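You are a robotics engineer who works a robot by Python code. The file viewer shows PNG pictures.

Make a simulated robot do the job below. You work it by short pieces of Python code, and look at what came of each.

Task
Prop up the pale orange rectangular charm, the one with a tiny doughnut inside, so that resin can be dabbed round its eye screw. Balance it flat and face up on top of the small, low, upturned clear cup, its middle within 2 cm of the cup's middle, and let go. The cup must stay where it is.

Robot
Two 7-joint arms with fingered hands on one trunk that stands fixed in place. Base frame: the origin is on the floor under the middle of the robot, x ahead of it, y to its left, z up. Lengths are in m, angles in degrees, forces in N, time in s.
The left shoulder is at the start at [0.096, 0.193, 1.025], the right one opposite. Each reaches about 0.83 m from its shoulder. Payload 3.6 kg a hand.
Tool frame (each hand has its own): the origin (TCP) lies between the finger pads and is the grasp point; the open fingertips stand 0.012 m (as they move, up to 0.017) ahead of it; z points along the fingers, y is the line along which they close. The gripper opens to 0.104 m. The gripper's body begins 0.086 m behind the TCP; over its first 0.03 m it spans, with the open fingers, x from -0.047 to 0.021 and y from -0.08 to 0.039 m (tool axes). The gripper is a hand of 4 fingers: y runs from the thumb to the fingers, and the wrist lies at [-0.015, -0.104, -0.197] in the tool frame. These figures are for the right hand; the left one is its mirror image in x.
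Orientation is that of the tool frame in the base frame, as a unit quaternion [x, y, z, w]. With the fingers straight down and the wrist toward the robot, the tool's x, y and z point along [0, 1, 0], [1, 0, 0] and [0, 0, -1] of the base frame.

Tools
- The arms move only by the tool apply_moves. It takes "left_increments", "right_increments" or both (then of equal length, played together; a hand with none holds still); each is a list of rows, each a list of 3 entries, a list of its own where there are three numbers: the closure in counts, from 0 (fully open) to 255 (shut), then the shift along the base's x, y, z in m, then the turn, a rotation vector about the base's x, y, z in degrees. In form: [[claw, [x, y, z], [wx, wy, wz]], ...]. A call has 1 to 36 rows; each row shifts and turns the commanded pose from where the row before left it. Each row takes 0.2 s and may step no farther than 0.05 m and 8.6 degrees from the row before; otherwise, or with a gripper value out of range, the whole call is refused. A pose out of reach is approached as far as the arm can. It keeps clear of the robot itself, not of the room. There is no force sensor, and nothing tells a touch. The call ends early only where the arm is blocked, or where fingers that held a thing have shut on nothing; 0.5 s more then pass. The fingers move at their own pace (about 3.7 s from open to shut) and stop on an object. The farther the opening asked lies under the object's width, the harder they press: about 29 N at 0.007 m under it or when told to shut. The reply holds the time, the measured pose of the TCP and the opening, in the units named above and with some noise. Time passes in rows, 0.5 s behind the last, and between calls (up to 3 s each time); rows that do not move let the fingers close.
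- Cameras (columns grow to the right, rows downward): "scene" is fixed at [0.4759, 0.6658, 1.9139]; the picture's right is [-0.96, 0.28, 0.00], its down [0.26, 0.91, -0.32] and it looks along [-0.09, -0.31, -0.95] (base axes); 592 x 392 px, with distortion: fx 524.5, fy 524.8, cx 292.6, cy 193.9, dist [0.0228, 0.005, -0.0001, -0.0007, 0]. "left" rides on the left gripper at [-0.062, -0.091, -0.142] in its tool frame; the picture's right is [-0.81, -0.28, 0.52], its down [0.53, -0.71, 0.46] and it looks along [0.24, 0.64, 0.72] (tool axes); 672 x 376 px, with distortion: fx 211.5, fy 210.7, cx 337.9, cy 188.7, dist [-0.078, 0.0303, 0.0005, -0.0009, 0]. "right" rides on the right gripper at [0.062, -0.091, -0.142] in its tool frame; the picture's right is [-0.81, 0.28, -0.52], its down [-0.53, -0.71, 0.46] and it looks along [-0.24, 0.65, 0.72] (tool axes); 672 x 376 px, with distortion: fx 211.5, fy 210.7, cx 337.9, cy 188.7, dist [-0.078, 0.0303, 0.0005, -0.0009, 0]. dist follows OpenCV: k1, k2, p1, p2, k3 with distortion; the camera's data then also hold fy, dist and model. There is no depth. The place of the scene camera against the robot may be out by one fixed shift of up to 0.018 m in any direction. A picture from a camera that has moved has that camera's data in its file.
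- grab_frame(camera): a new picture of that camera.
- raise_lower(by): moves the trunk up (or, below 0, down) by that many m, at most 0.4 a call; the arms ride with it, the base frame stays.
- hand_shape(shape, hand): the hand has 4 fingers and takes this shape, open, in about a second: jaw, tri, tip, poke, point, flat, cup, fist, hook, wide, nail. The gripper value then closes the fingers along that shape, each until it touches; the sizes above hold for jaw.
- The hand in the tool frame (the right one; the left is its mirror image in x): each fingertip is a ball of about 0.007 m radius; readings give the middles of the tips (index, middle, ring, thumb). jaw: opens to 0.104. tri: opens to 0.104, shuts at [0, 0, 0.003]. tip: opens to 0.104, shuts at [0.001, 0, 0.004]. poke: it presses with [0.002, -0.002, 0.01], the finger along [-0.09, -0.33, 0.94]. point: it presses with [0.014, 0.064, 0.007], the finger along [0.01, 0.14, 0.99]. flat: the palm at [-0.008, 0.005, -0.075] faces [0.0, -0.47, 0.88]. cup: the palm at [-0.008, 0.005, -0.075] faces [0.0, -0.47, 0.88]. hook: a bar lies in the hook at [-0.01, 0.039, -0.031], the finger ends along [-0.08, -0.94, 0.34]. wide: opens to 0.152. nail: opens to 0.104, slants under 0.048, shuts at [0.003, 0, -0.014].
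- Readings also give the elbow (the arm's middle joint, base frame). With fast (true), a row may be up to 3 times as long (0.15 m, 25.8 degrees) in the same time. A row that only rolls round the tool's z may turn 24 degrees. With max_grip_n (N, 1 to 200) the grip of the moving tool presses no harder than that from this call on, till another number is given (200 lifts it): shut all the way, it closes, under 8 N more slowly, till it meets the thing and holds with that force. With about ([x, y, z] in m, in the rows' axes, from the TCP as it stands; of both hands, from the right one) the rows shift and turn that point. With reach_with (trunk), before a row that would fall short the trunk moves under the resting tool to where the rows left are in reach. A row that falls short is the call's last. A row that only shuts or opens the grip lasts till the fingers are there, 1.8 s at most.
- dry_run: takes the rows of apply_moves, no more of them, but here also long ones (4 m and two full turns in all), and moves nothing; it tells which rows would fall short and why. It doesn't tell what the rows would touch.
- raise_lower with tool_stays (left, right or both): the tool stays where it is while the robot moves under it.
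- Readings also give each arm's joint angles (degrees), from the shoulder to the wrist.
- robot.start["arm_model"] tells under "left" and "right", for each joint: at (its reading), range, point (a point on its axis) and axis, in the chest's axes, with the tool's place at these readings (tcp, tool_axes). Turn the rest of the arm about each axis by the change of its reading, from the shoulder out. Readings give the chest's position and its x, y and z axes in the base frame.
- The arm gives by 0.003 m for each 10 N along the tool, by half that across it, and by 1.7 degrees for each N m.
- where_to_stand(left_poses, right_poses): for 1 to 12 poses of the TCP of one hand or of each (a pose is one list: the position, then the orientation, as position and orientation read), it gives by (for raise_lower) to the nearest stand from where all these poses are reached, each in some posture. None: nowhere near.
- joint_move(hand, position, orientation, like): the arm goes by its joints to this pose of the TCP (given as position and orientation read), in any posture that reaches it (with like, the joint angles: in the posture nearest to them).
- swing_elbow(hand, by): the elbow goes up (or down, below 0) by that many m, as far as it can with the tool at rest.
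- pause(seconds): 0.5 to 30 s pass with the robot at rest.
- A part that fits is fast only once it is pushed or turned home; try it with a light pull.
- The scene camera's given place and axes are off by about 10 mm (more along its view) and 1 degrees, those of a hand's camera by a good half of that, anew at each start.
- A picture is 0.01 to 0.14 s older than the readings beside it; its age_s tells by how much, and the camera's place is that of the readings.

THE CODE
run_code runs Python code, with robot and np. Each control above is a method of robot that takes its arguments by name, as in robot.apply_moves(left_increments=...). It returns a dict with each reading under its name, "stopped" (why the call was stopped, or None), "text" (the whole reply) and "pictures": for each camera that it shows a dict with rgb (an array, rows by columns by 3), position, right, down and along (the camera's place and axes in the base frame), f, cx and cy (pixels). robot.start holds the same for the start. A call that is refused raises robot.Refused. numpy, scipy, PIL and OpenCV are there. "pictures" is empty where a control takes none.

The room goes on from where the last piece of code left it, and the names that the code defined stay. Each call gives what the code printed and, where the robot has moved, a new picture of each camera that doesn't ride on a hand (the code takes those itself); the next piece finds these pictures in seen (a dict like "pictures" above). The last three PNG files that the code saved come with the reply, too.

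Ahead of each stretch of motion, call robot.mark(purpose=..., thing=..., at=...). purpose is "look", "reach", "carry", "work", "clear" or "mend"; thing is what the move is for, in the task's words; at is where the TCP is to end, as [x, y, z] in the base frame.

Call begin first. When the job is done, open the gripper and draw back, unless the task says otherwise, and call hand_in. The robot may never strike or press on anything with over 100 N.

Request:
begin()

```text
The code runs in /workdir/runs/start0.
time: 0.0
left_position: [0.3713, 0.4477, 1.0265]
left_orientation: [0.707, 0.707, 0.0, 0.001]
left_width: 0.1036
left_shape: jaw
left_fingertips: [[-0.0056, 0.0577, 0.0035], [0.0116, 0.0589, 0.0038], [0.0279, 0.0599, 0.0], [0.0001, -0.059, 0.0019]]
left_joint angles: [22.8, 79.4, 67.1, 113.8, 90.1, -107.1, 14.6]
left_elbow: [0.0978, 0.5048, 0.9911]
right_position: [0.4594, 0.0585, 0.979]
right_orientation: [0.707, 0.707, 0.0, 0.0]
right_width: 0.1039
right_shape: jaw
right_fingertips: [[0.0059, 0.0585, 0.0023], [-0.0109, 0.0594, 0.0041], [-0.028, 0.0593, 0.0003], [0.0, -0.0589, 0.002]]
right_joint angles: [143.5, 13.7, -77.1, 112.6, -105.5, 104.4, -85.3]
right_elbow: [0.3879, -0.2373, 1.1225]
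trunk travel left (down, up): [-0.252, 0.284]
chest position: [0.0804, 0.0008, 1.037]
chest axes: [[0.8023, 0.0003, -0.5969], [-0.0004, 1.0, 0.0], [0.5969, 0.0002, 0.8023]]
at 0 s; pictures: scene
```

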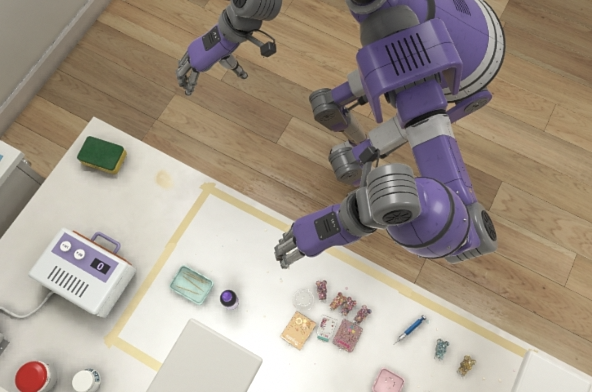

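```python
from PIL import Image
import cv2
print(robot.start.keys())
print(robot.start['arm_model'])
P={}
for c in ['scene','left','right']:
    r=robot.grab_frame(camera=c)
    p=r['pictures'][c]; P[c]=p
    print(c,{k:v for k,v in p.items() if k!='rgb'})
s=P['scene']['rgb']
Image.fromarray(s[250:392,250:430]).resize((1260,994),Image.BICUBIC).save('a.png')
Image.fromarray(P['right']['rgb']).resize((1344,752),Image.BICUBIC).save('b.png')
Image.fromarray(P['left']['rgb']).resize((1344,752),Image.BICUBIC).save('c.png')
```

```text
dict_keys(['stopped', 'text', 'time', 'left_position', 'left_orientation', 'left_width', 'left_shape', 'left_fingertips', 'left_joint angles', 'left_elbow', 'right_position', 'right_orientation', 'right_width', 'right_shape', 'right_fingertips', 'right_joint angles', 'right_elbow', 'trunk travel left (down, up)', 'chest position', 'chest axes', 'pictures', 'arm_model'])
{'left': {'at': [22.83, 79.38, 67.09, 113.8, 90.15, -107.1, 14.6], 'range': [[-66.0, 170.0], [-23.0, 147.0], [-147.0, 147.0], [2.0, 144.0], [-164.0, 164.0], [-115.0, 115.0], [-172.0, 172.0]], 'point': [[0.02, 0.1246, 0.0], [0.02, 0.1926, 0.0], [0.0267, 0.2846, -0.0159], [0.0425, 0.5042, -0.0243], [0.0425, 0.5102, 0.0722], [0.0382, 0.463, 0.2622], [0.091, 0.463, 0.2467]], 'axis': [[0.0, -1.0, 0.0], [0.9217, 0.0, 0.3879], [-0.0715, -0.9829, 0.1699], [0.9974, -0.0718, 0.0046], [0.0219, 0.2412, -0.9702], [-0.0711, -0.9676, -0.2422], [-0.9596, 0.0001, 0.2814]], 'slides': [False, False, False, False, False, False, False], 'tcp': [0.2398, 0.448, 0.1663], 'tool_axes': [[0.0002, 1.0, 0.0004], [0.8023, -0.0004, 0.597], [0.597, 0.0002, -0.8023]]}, 'right': {'at': [143.48, 13.65, -77.08, 112.6, -105.54, 104.43, -85.29], 'range': [[-66.0, 170.0], [-23.0, 147.0], [-147.0, 147.0], [2.0, 144.0],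 [-164.0, 164.0], [-115.0, 115.0], [-172.0, 172.0]], 'point': [[0.02, -0.1246, 0.0], [0.02, -0.1926, 0.0], [0.0741, -0.2147, 0.0731], [0.1992, -0.2386, 0.2529], [0.1902, -0.1454, 0.2769], [0.1389, 0.0436, 0.2756], [0.1917, 0.0436, 0.2601]], 'axis': [[0.0, -1.0, 0.0], [0.8036, 0.0, -0.5952], [0.5783, -0.2361, 0.7809], [-0.8147, -0.2173, 0.5377], [-0.2618, 0.9651, -0.0066], [-0.2803, -0.0825, -0.9564], [0.9596, 0.0002, -0.2813]], 'slides': [False, False, False, False, False, False, False], 'tcp': [0.3404, 0.0586, 0.1797], 'tool_axes': [[-0.0003, 1.0, -0.0004], [0.8021, 0.0005, 0.5971], [0.5971, -0.0001, -0.8021]]}}
scene {'position': array([0.4759, 0.6658, 1.9139]), 'right': array([-0.961 ,  0.2764,  0.    ]), 'down': array([ 0.2615,  0.9092, -0.3241]), 'along': array([-0.0896, -0.3115, -0.946 ]), 'f': 524.5, 'cx': 292.6, 'cy': 193.9, 'fy': 524.8, 'dist': array([ 0.0228,  0.005 , -0.0001, -0.0007,  0.    ]), 'model': 'radial', 'age_s': 0.044}
left {'position': array([0.2807, 0.3869, 1.1676]), 'right': array([-0.2749, -0.8109, -0.5166]), 'down': array([-0.713 ,  0.5323, -0.4563]), 'along': array([ 0.645 ,  0.2429, -0.7246]), 'f': 211.5, 'cx': 337.9, 'cy': 188.7, 'fy': 210.7, 'dist': array([-0.078 ,  0.0303,  0.0005, -0.0009,  0.    ]), 'model': 'radial', 'age_s': 0.048}
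right {'position': array([0.37  , 0.1204, 1.1196]), 'right': array([ 0.2769, -0.8098,  0.5173]), 'down': array([-0.713 , -0.5341, -0.4543]), 'along': array([ 0.6442, -0.2431, -0.7252]), 'f': 211.5, 'cx': 337.9, 'cy': 188.7, 'fy': 210.7, 'dist': array([-0.078 ,  0.0303,  0.0005, -0.0009,  0.    ]), 'model': 'radial', 'age_s': 0.036}
at 0 s; pictures: a.png, b.png, c.png
```

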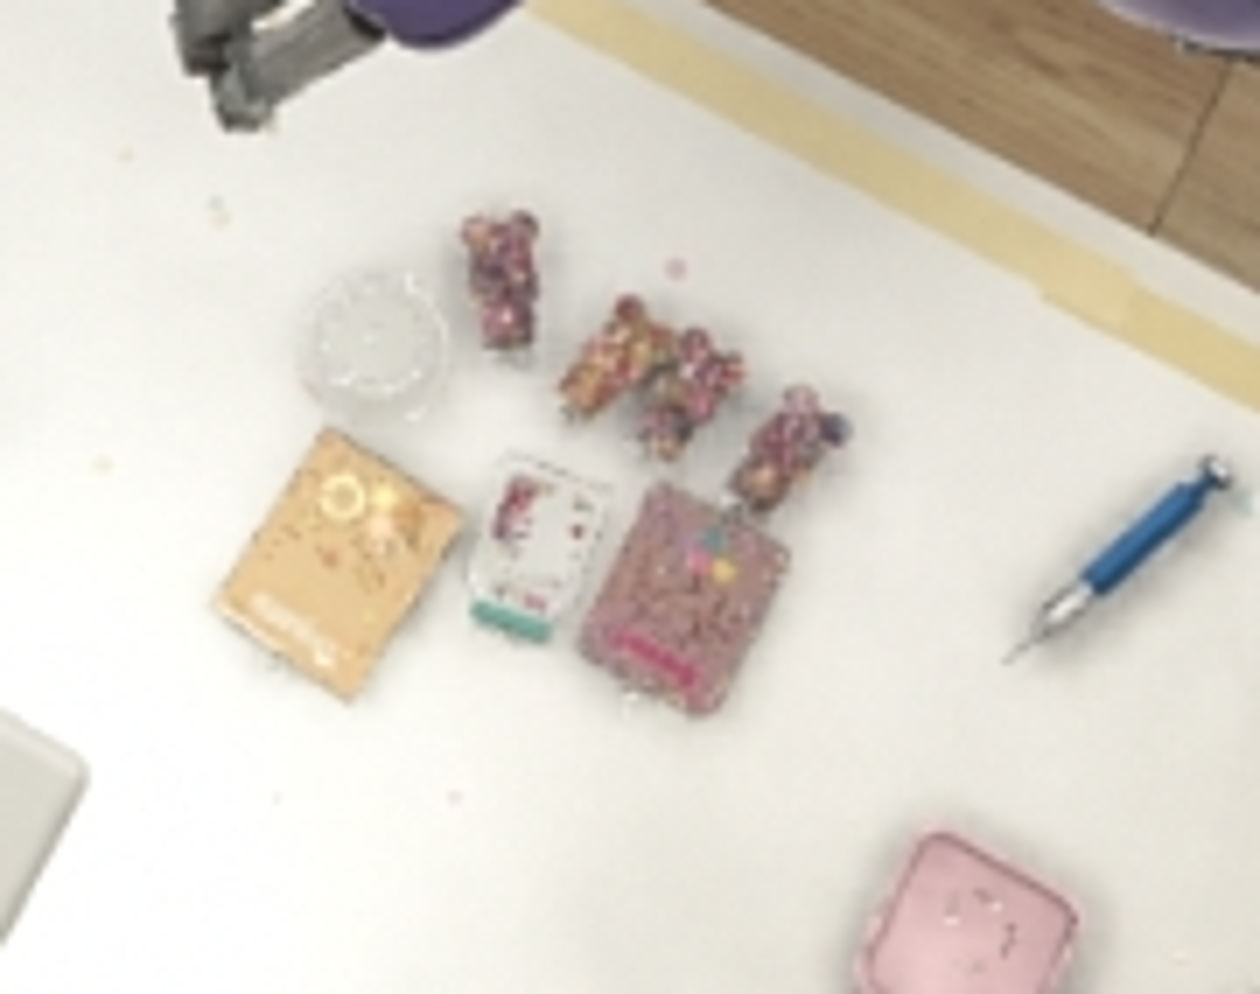

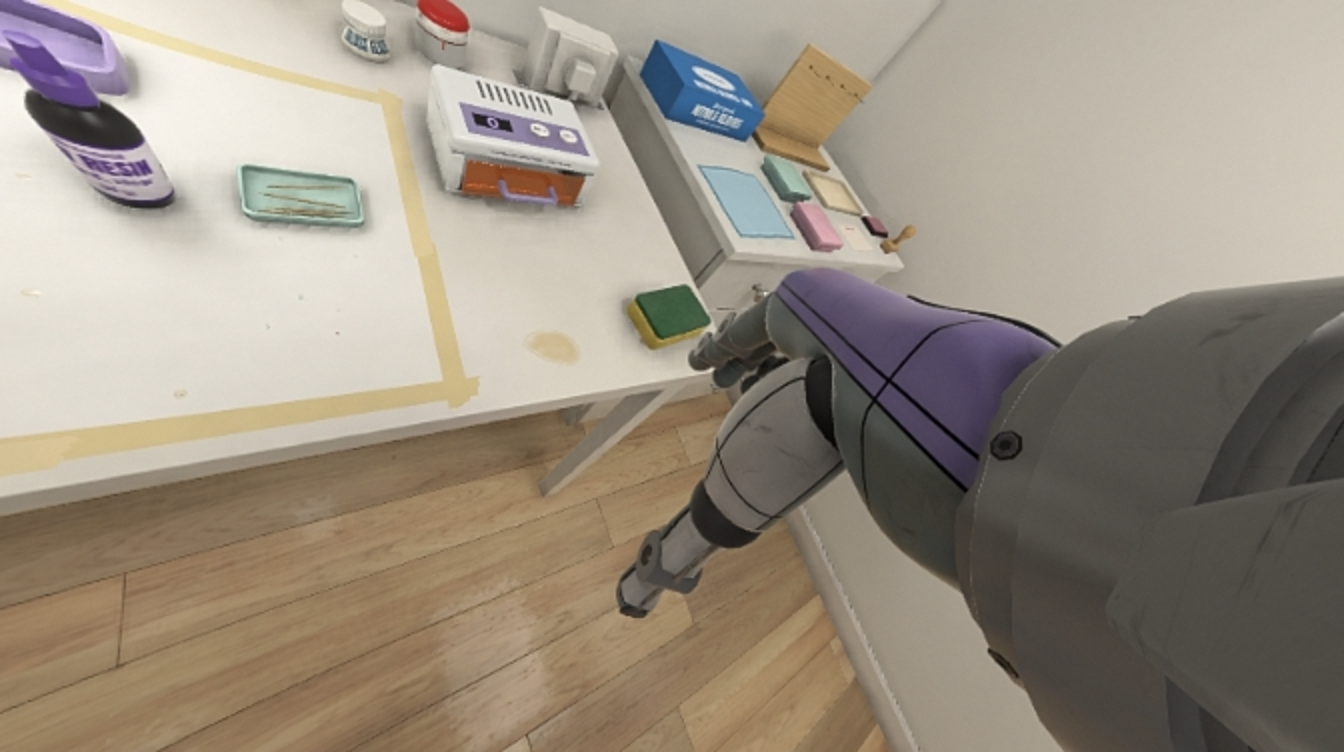

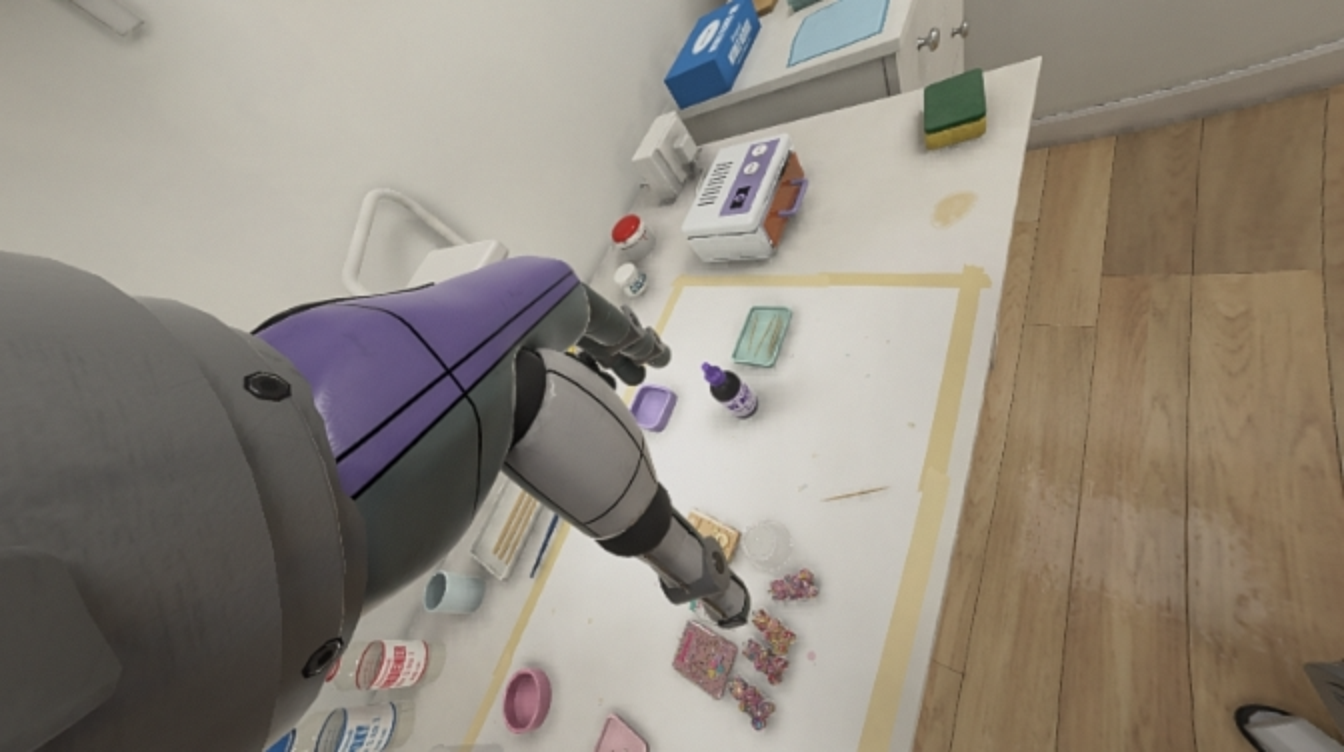

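```python
def ray(p,u,v):
    K=np.array([[p['f'],0,p['cx']],[0,p['fy'],p['cy']],[0,0,1]])
    n=cv2.undistortPointsIter(np.array([[[u,v]]],float),K,np.array(p['dist']),None,None,(3,100,1e-9))[0,0]
    d=n[0]*p['right']+n[1]*p['down']+p['along']
    return np.array(p['position']),d/np.linalg.norm(d)
def proj(p,X):
    X=np.atleast_2d(X)-p['position']
    c=np.stack([X@p['right'],X@p['down'],X@p['along']],1)
    K=np.array([[p['f'],0,p['cx']],[0,p['fy'],p['cy']],[0,0,1]])
    return cv2.projectPoints(c,np.zeros(3),np.zeros(3),K,np.array(p['dist']))[0][:,0]
def onz(p,u,v,z):
    o,d=ray(p,u,v); return o+d*(z-o[2])/d[2]
def tri(obs):
    A=np.zeros((3,3));b=np.zeros(3);R=[]
    for p,u,v in obs:
        o,d=ray(p,u,v);M=np.eye(3)-np.outer(d,d);A+=M;b+=M@o;R.append((o,M))
    X=np.linalg.solve(A,b)
    return X,[round(float(np.linalg.norm(M@(X-o))),4) for o,M in R]
S,L,R_=P['scene'],P['left'],P['right']
print('tape corner',tri([(S,208,187),(L,487,138.5),(R_,229.5,194)]))
print('table corner',tri([(S,93,117),(L,520.5,28.5)]))
print('stain',tri([(S,164,179),(L,477,104.5),(R_,276,173)]))
print('tape far',tri([(S,109,340),(L,340,140),(R_,195,49)]))
print('pink dot',tri([(S,250+676/7-.5,250+268/7-.5),(L,405.5,328)]))
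print('cup top',tri([(S,250+375/7-.5,250+338/7-.5),(L,382,272)]))
def crop(p,x0,y0,x1,y1,k,name):
    Image.fromarray(p['rgb'][y0:y1,x0:x1]).resize(((x1-x0)*k,(y1-y0)*k),Image.BICUBIC).save(name)
crop(L,320,235,440,376,8,'a.png')
# average of several scene frames
acc=[robot.grab_frame(camera='scene')['pictures']['scene']['rgb'].astype(float) for i in range(8)]
Sa=dict(S);Sa['rgb']=np.mean(acc,0).astype(np.uint8)
crop(Sa,270,275,345,360,14,'b.png')
```

```text
tape corner (array([0.55456121, 0.18666324, 0.72845781]), [0.0148, 0.0129, 0.003])
table corner (array([ 0.77841318, -0.06797814,  0.740668  ]), [0.0167, 0.0167])
stain (array([0.65011954, 0.13872829, 0.73155099]), [0.0148, 0.0127, 0.0034])
tape far (array([0.84493505, 0.47543063, 0.72749422]), [0.0126, 0.0111, 0.0021])
pink dot (array([0.30573761, 0.51906565, 0.69659189]), [0.0006, 0.0006])
cup top (array([0.4108168 , 0.5144743 , 0.71922388]), [0.0032, 0.0032])
at 0 s; pictures: a.png, b.png
```

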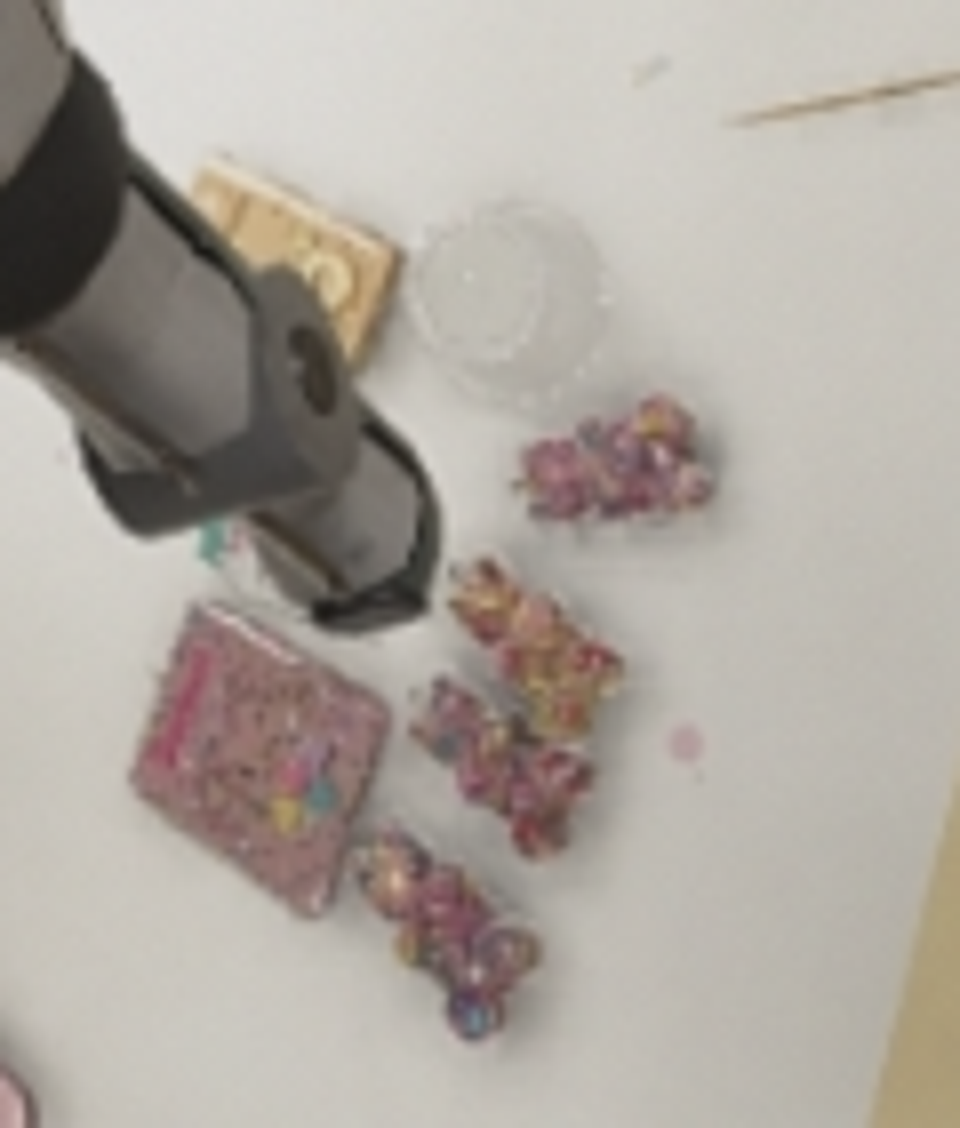

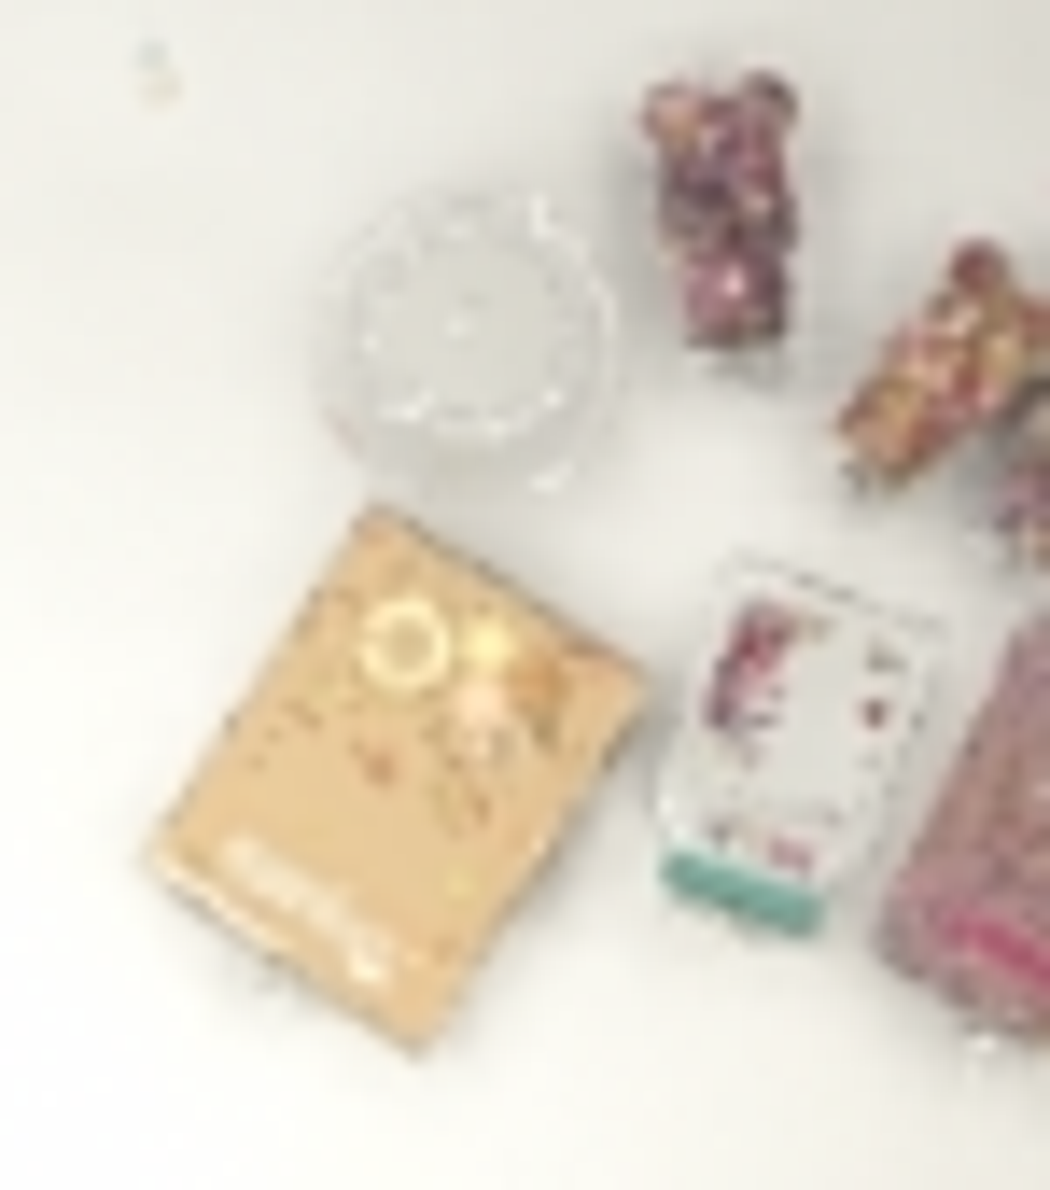

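```python
def grab(c,n=6):
    ps=[robot.grab_frame(camera=c)['pictures'][c] for i in range(n)]
    p=dict(ps[-1]);p['rgb']=np.mean([q['rgb'].astype(float) for q in ps],0).round().astype(np.uint8)
    for k in ['position','right','down','along']: p[k]=np.mean([q[k] for q in ps],0)
    return p
L0=grab('left');R0=grab('right');S0=Sa
print(tri([(L,487,138.5),(R_,229.5,194)]),tri([(L,477,104.5),(R_,276,173)]),tri([(L,340,140),(R_,195,49)]))
def rect(p,x0,x1,y0,y1,z,res):
    xs=np.arange(x1,x0,-res);ys=np.arange(y0,y1,res)
    X,Y=np.meshgrid(xs,ys)
    W=np.stack([X.ravel(),Y.ravel(),np.full(X.size,z)],1)
    uv=proj(p,W).reshape(*X.shape,2).astype(np.float32)
    return cv2.remap(p['rgb'],uv[...,0],uv[...,1],cv2.INTER_CUBIC)
for p,n in [(S0,'a'),(L0,'b'),(R0,'c')]:
    Image.fromarray(rect(p,0.1,1.0,-0.1,0.8,0.73,0.0009)).save(n+'.png')
```

```text
(array([0.54649843, 0.18133933, 0.7465764 ]), [0.0018, 0.0018]) (array([0.63720763, 0.13557419, 0.7503292 ]), [0.0021, 0.0021]) (array([0.83071144, 0.46261524, 0.74217742]), [0.0005, 0.0005])
at 0 s; pictures: a.png, b.png, c.png
```

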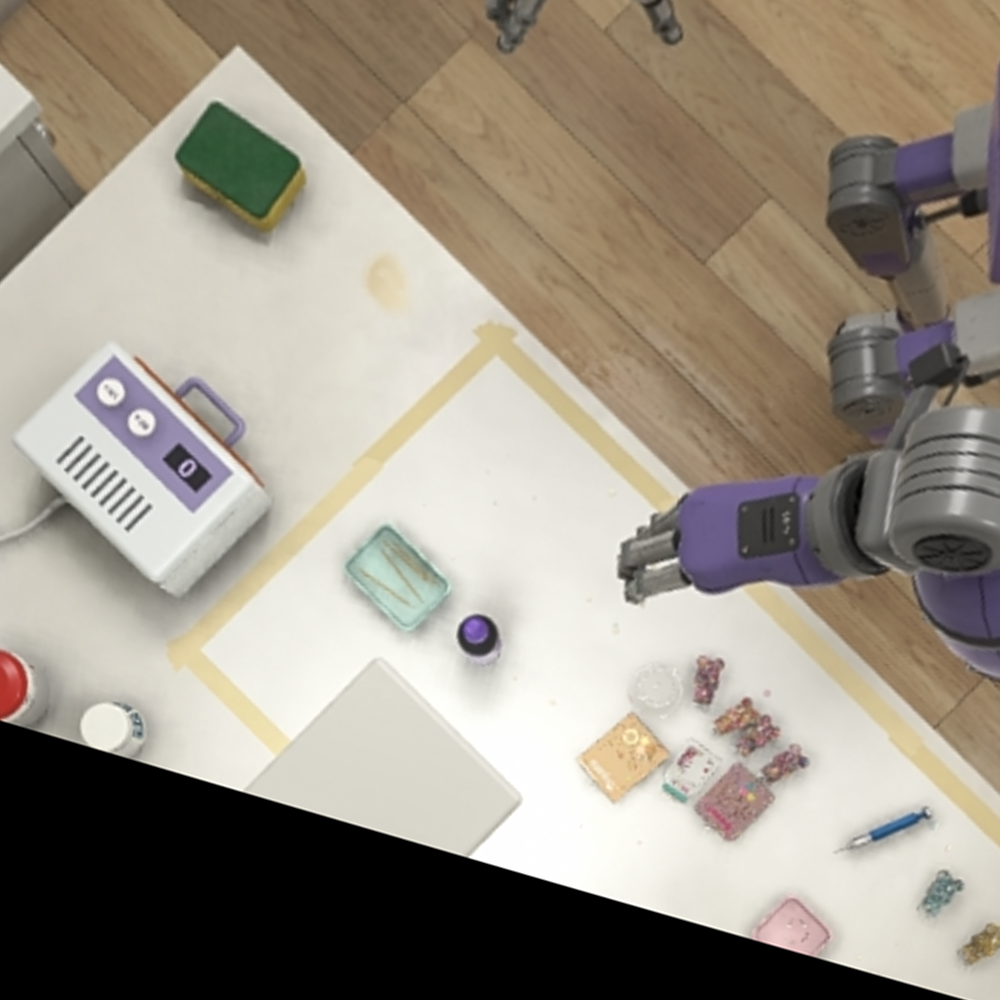

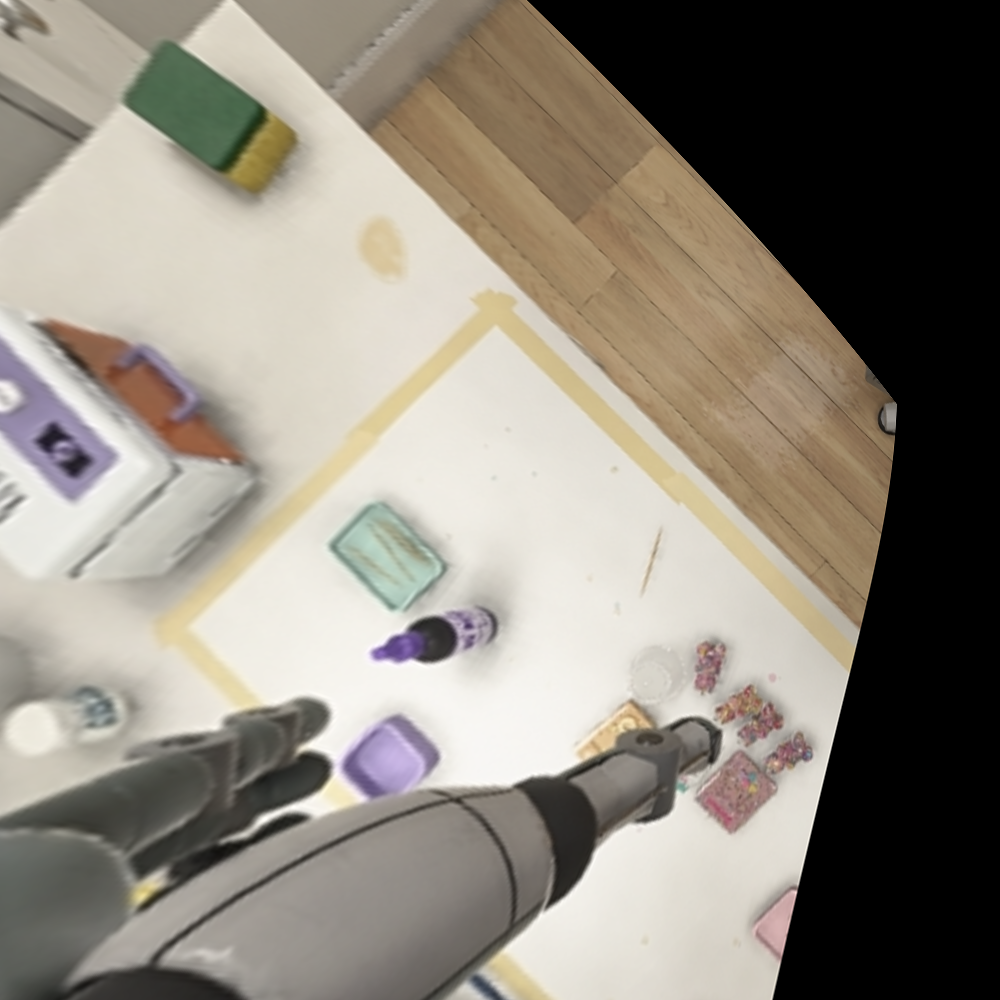

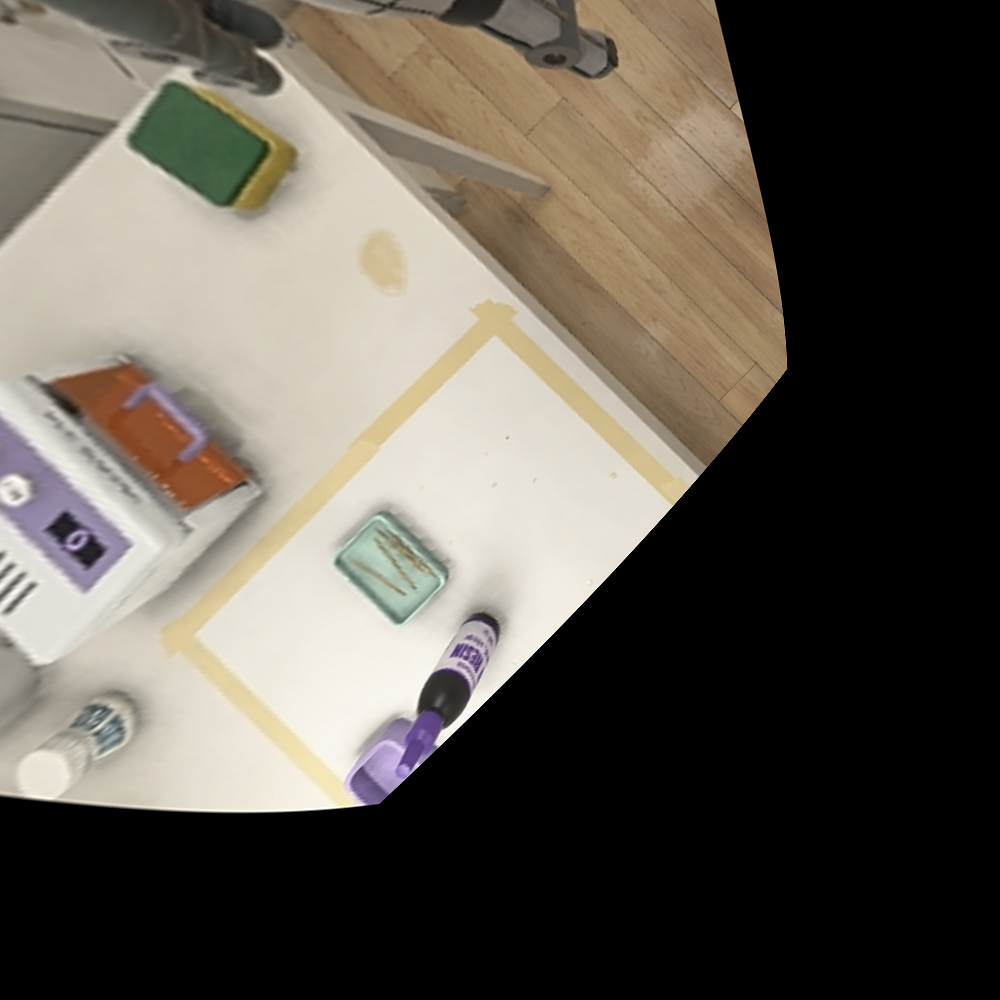

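```python
from scipy.optimize import least_squares
from scipy.spatial.transform import Rotation as Rot
def r2px(p,a): return proj(p,[1.0-a[0]*0.0009,-0.1+a[1]*0.0009,0.73])[0]
C=[((497,356),(497,325),(496,335)),((201,652),(187,627),(196,637)),((387,282),(383,249),(383,262)),((612,492),(614,469),(613,475)),
((494,502),(494,478),(494,485)),((534,497),(534,473),(535,480)),((588,599),(590,579),(589,581)),((767,693),(773,678),None),((616,627),(617,608),None),
((238,45),(232,-1),None),(None,(507,429),(507,437)),((516,678),(513,660),(514,662))]
cams=[S0,L0,R0]
obs=[(i,j,r2px(cams[j],a)) for i,c in enumerate(C) for j,a in enumerate(c) if a is not None]
def adj(p,d):
    q=dict(p);Rm=Rot.from_rotvec(d[3:]).as_matrix()
    q['position']=p['position']+d[:3]
    for k in ['right','down','along']: q[k]=Rm@p[k]
    return q
sig=np.array([.013]*3+[np.radians(.8)]*3+([.004]*3+[np.radians(.45)]*3)*2)
def res(x):
    cs=[adj(cams[j],x[6*j:6*j+6]) for j in range(3)]
    z=x[18];pts=x[19:].reshape(-1,2)
    r=[(proj(cs[j],[*pts[i],z])[0]-uv)/0.4 for i,j,uv in obs]
    return np.concatenate(r+[x[:18]/sig])
x0=np.concatenate([np.zeros(18),[0.74]]+[[1-c[1][0]*.0009,-.1+c[1][1]*.0009] for c in C])
o=least_squares(res,x0,x_scale=0.01)
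x=o.x;print(o.cost,x[18],np.sqrt(np.linalg.inv(o.jac.T@o.jac)[18,18]))
for j in range(3):print(x[6*j:6*j+3].round(4),np.degrees(x[6*j+3:6*j+6]).round(2))
S1,L1,R1=[adj(cams[j],x[6*j:6*j+6]) for j in range(3)];zt=x[18]
def sb(a,b): return 270+a/14-.5,275+b/14-.5
cor=[onz(S1,*sb(*c),zt+.009) for c in [(372,500),(652,675),(420,1060),(135,865)]]
print(np.round(cor,4),[np.linalg.norm(cor[i]-cor[i-1]) for i in range(4)],np.mean(cor,0))
def lb(a,b): return 320+a/8-.5,235+b/8-.5
print('cup top',tri([(S1,*sb(465,325)),(L1,*lb(478,290))]))
print('cup base',onz(S1,*sb(468,345),zt),onz(L1,*lb(515,305),zt))
print('donut',tri([(S1,*sb(405,645)),(L1,*lb(320,285))]))
print('corner',tri([(S1,*sb(372,500)),(L1,*lb(397,245))]))
print('lamp',tri([(S1,193,319),(L1,249.5,120)]))
crop(L0,160,80,300,170,8,'a.png')
```

```text
10.54452250036776 0.7387411677058233 0.006473252081416898
[ 0.0005 -0.0079  0.0065] [-0.4   0.24 -0.32]
[ 0.0021  0.001  -0.0044] [0.13 0.16 0.39]
[-0.0022 -0.0002  0.0038] [ 0.38  0.44 -0.12]
[[0.4267 0.5251 0.7477]
 [0.3925 0.5629 0.7477]
 [0.4435 0.6077 0.7477]
 [0.4775 0.5677 0.7477]] [np.float64(0.06628597885149025), np.float64(0.05107228921799207), np.float64(0.06783941652493176), np.float64(0.052448069468982755)] [0.43504124 0.56584015 0.74774117]
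cup top (array([0.40496322, 0.50557937, 0.76108607]), [0.001, 0.001])
cup base [0.40480833 0.50512791 0.73874117] [0.4035964  0.50537246 0.73874117]
donut (array([0.4275201 , 0.54834409, 0.74881536]), [0.0008, 0.0008])
corner (array([0.4268524 , 0.52517449, 0.74928742]), [0.0001, 0.0001])
lamp (array([0.60427159, 0.52426889, 1.04834809]), [0.0011, 0.0011])
at 0 s; pictures: a.png
```

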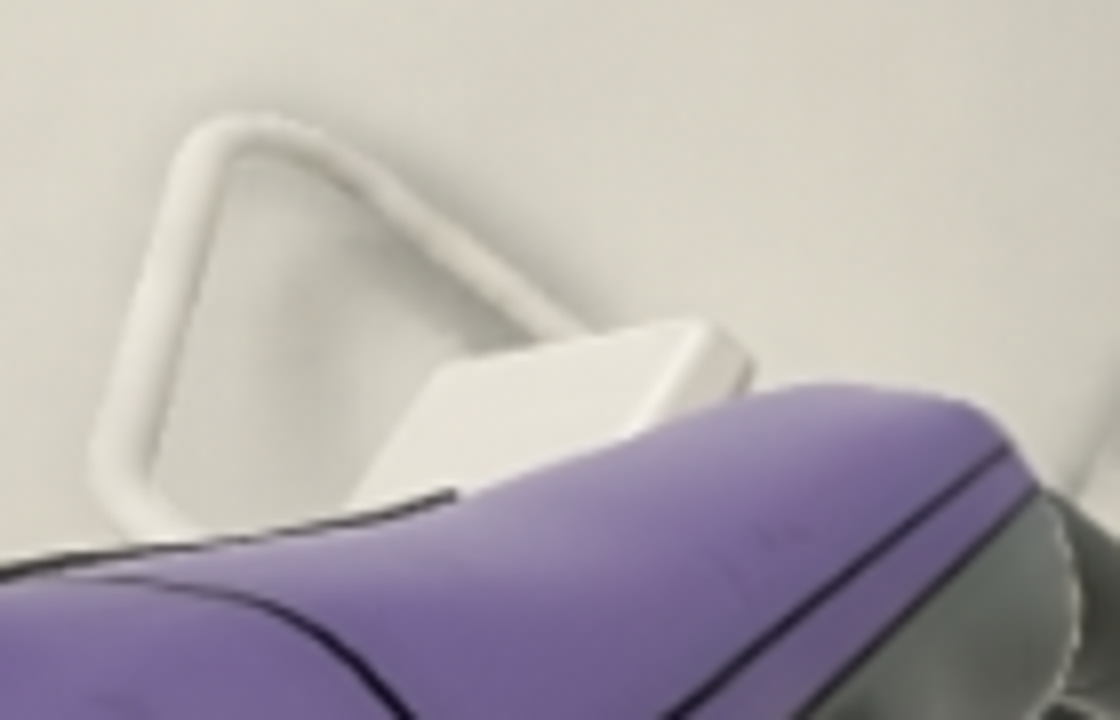

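```python
print(onz(S1,262,359,1.048))
r=robot.dry_run(left_increments=[[90,[0.064,0.118,-0.19],[0,0,-49]],[90,[0,0,-0.08],[0,0,0]],[90,[0,0,0.04],[0,0,0]],[90,[-.03,-.06,0.0],[0,0,0]]])
print(r['text'])
```

```text
[0.5126941  0.61649787 1.048     ]
every row is in reach
left fingertips at the last pose, as now bent (base frame): [[0.439, 0.458, 0.794], [0.452, 0.469, 0.793], [0.466, 0.479, 0.797], [0.366, 0.55, 0.795]]
at 0 s; pictures: scene
```

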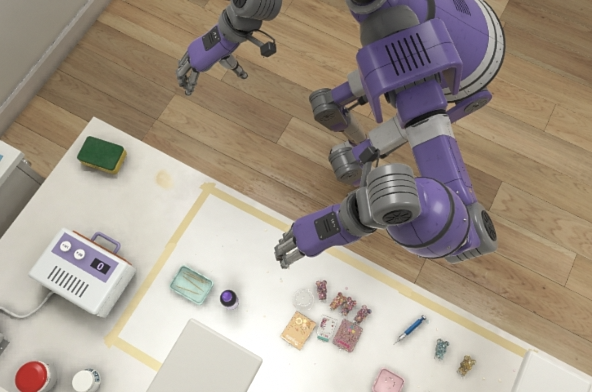

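```python
am=robot.start['arm_model']['left'];cp=np.array(robot.start['chest position']);ca=np.array(robot.start['chest axes']).T
def fk(q):
    Rm=np.eye(3);t=np.zeros(3);pts=[]
    for i in range(7):
        p=np.array(am['point'][i]);a=np.array(am['axis'][i]);pts.append(cp+ca@(Rm@p+t))
        Ri=Rot.from_rotvec(a/np.linalg.norm(a)*np.radians(q[i]-am['at'][i])).as_matrix()
        t=Rm@(p-Ri@p)+t;Rm=Rm@Ri
    return cp+ca@(Rm@np.array(am['tcp'])+t),ca@Rm@np.array(am['tool_axes']).T,np.array(pts)
q=np.array(am['at']);p0,Rs,_=fk(q);print(p0,Rs.round(3))
lo,hi=np.array(am['range']).T
for s in list(np.linspace(0,1,6))+[1.4]:
    pt=p0+np.array([.064*min(s,1),.118*min(s,1),-.2*s]);Rt=Rot.from_euler('z',-49*min(s,1),degrees=True).as_matrix()@Rs
    q0=q.copy()
    def f(q):
        p,Rm,_=fk(q);return np.r_[(p-pt)*1000,Rot.from_matrix(Rm@Rt.T).as_rotvec()*300,(q-q0)*.02]
    q=least_squares(f,q0,bounds=(lo,hi)).x
    print(s,q.round(),fk(q)[2][[3,5,6]].round(3).tolist())
```

```text
[0.37187681 0.4489052  1.02728587] [[-0.  1.  0.]
 [ 1. -0.  0.]
 [ 0.  0. -1.]]
0.0 [  23.   79.   67.  114.   90. -107.   15.] [[0.1, 0.505, 0.992], [0.267, 0.464, 1.225], [0.3, 0.464, 1.181]]
0.2 [  21.   75.   64.  109.   90. -102.   -1.] [[0.094, 0.501, 0.967], [0.284, 0.505, 1.185], [0.317, 0.499, 1.141]]
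0.4 [ 20.  73.  59. 101.  92. -98. -18.] [[0.091, 0.499, 0.954], [0.304, 0.545, 1.145], [0.335, 0.534, 1.101]]
0.6000000000000001 [ 20.  73.  52.  92.  96. -94. -35.] [[0.094, 0.499, 0.955], [0.327, 0.584, 1.105], [0.355, 0.568, 1.061]]
0.8 [ 21.  78.  40.  79. 104. -89. -53.] [[0.104, 0.502, 0.972], [0.352, 0.621, 1.065], [0.377, 0.6, 1.021]]
1.0 [ 54.  74.  10.  63. 100. -96. -71.] [[0.148, 0.495, 0.957], [0.379, 0.656, 1.025], [0.4, 0.631, 0.981]]
1.4 [ 48.  68.  10.  61.  97. -90. -78.] [[0.146, 0.485, 0.923], [0.379, 0.656, 0.945], [0.4, 0.631, 0.901]]
at 0 s; pictures: none, as the robot has not moved
```

```python
def prof(n):
    s=(1-np.cos(np.linspace(0,np.pi,n+1)))/2;return np.diff(s)
def show(r):
    print({k:r[k] for k in r if k.startswith('left') or k in('stopped','time','chest position')})
cmd=np.array([0.3713,0.4477,1.0265]);yaw=0
tgt=np.array([0.435,0.566,0.815])
robot.mark(purpose='reach',thing='pale orange rectangular charm',at=[0.435,0.566,0.757])
r=robot.hand_shape(shape='tri',hand='left');show(r)
rows=[[80,((tgt-cmd)*w).tolist(),[0,0,-49*w]] for w in prof(11)]
r=robot.apply_moves(left_increments=rows);show(r);cmd=tgt.copy();yaw=-49
rA=r;LA=grab('left')
Image.fromarray(LA['rgb']).resize((1344,752),Image.BICUBIC).save('a.png')
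```

```text
{'stopped': None, 'time': 0.9, 'left_position': [0.3715, 0.4476, 1.0265], 'left_orientation': [0.707, 0.707, 0.0, 0.001], 'left_width': 0.1022, 'left_shape': 'tri', 'left_fingertips': [[-0.0087, 0.0574, 0.003], [0.0097, 0.0586, 0.0033], [0.0249, -0.0076, -0.0513], [0.0001, -0.059, 0.0019]], 'left_joint angles': [22.8, 79.4, 67.1, 113.8, 90.1, -107.1, 14.6], 'left_elbow': [0.0978, 0.5048, 0.9911], 'chest position': [0.0804, 0.0008, 1.037]}
{'stopped': None, 'time': 3.6, 'left_position': [0.4351, 0.5672, 0.8153], 'left_orientation': [0.937, 0.35, 0.001, 0.0], 'left_width': 0.0705, 'left_shape': 'tri', 'left_fingertips': [[-0.0066, 0.0427, 0.004], [0.0095, 0.0431, 0.0041], [0.0247, -0.007, -0.0547], [-0.0001, -0.0437, 0.0032]], 'left_joint angles': [17.2, 95.3, 8.3, 63.0, 136.7, -75.1, -82.9], 'left_elbow': [0.1339, 0.5012, 1.0476], "left joints allow a turn about the tool's z of": [50.0, -250.0], 'chest position': [0.0804, 0.001, 1.037]}
at 4 s; pictures: scene, a.png
```

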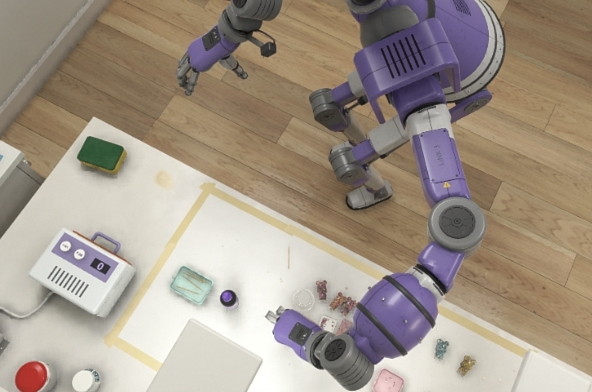

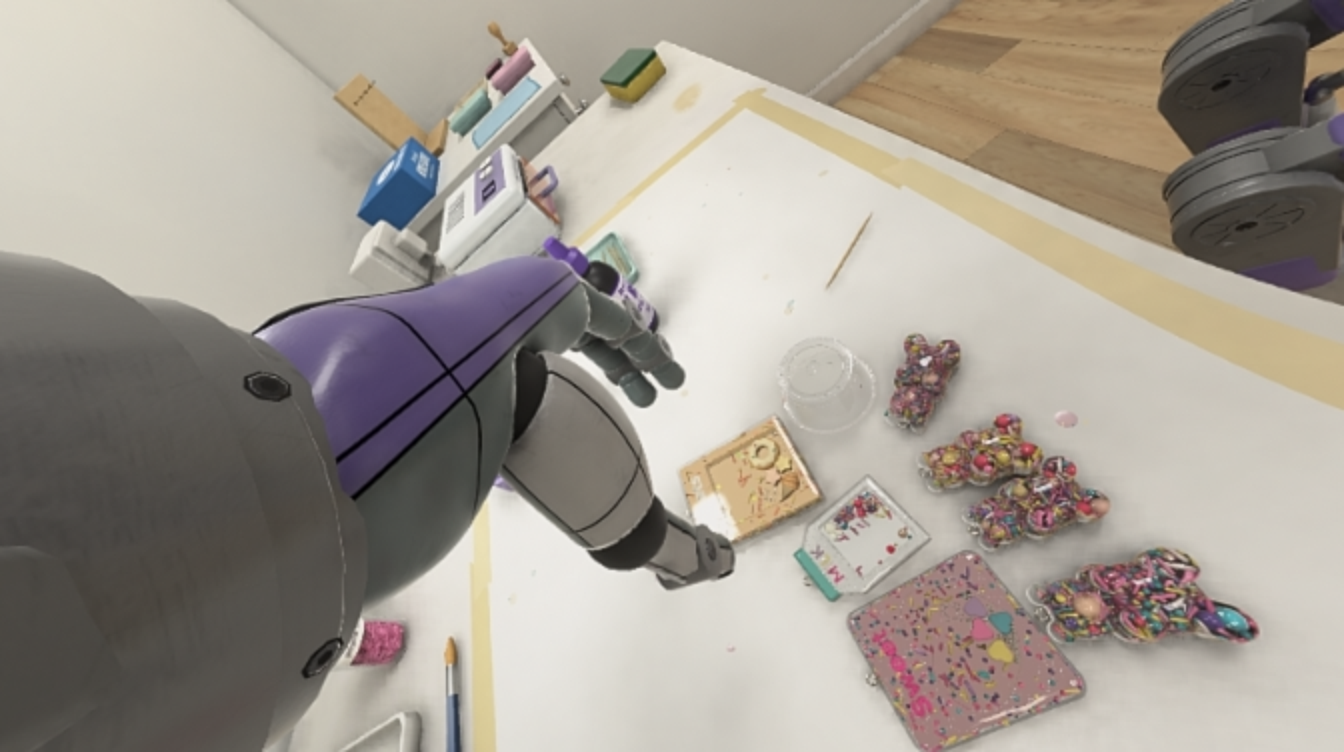

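```python
SA=grab('scene')
crop(LA,300,150,480,310,7,'a.png')
Image.fromarray(rect(LA,0.1,1.0,-0.1,0.8,0.73,0.0009)).save('b.png')
Image.fromarray(rect(SA,0.1,1.0,-0.1,0.8,0.73,0.0009)).save('c.png')
print({k:v for k,v in LA.items() if k!='rgb'})
```

```text
{'position': array([0.3286, 0.5958, 0.9572]), 'right': array([-0.7914, -0.3243, -0.5183]), 'down': array([-0.0657,  0.8879, -0.4553]), 'along': array([ 0.6079, -0.3264, -0.724 ]), 'f': 211.5, 'cx': 337.9, 'cy': 188.7, 'fy': 210.7, 'dist': array([-0.078 ,  0.0303,  0.0005, -0.0009,  0.    ]), 'model': 'radial', 'age_s': 0.032}
at 4 s; pictures: a.png, b.png, c.png
```

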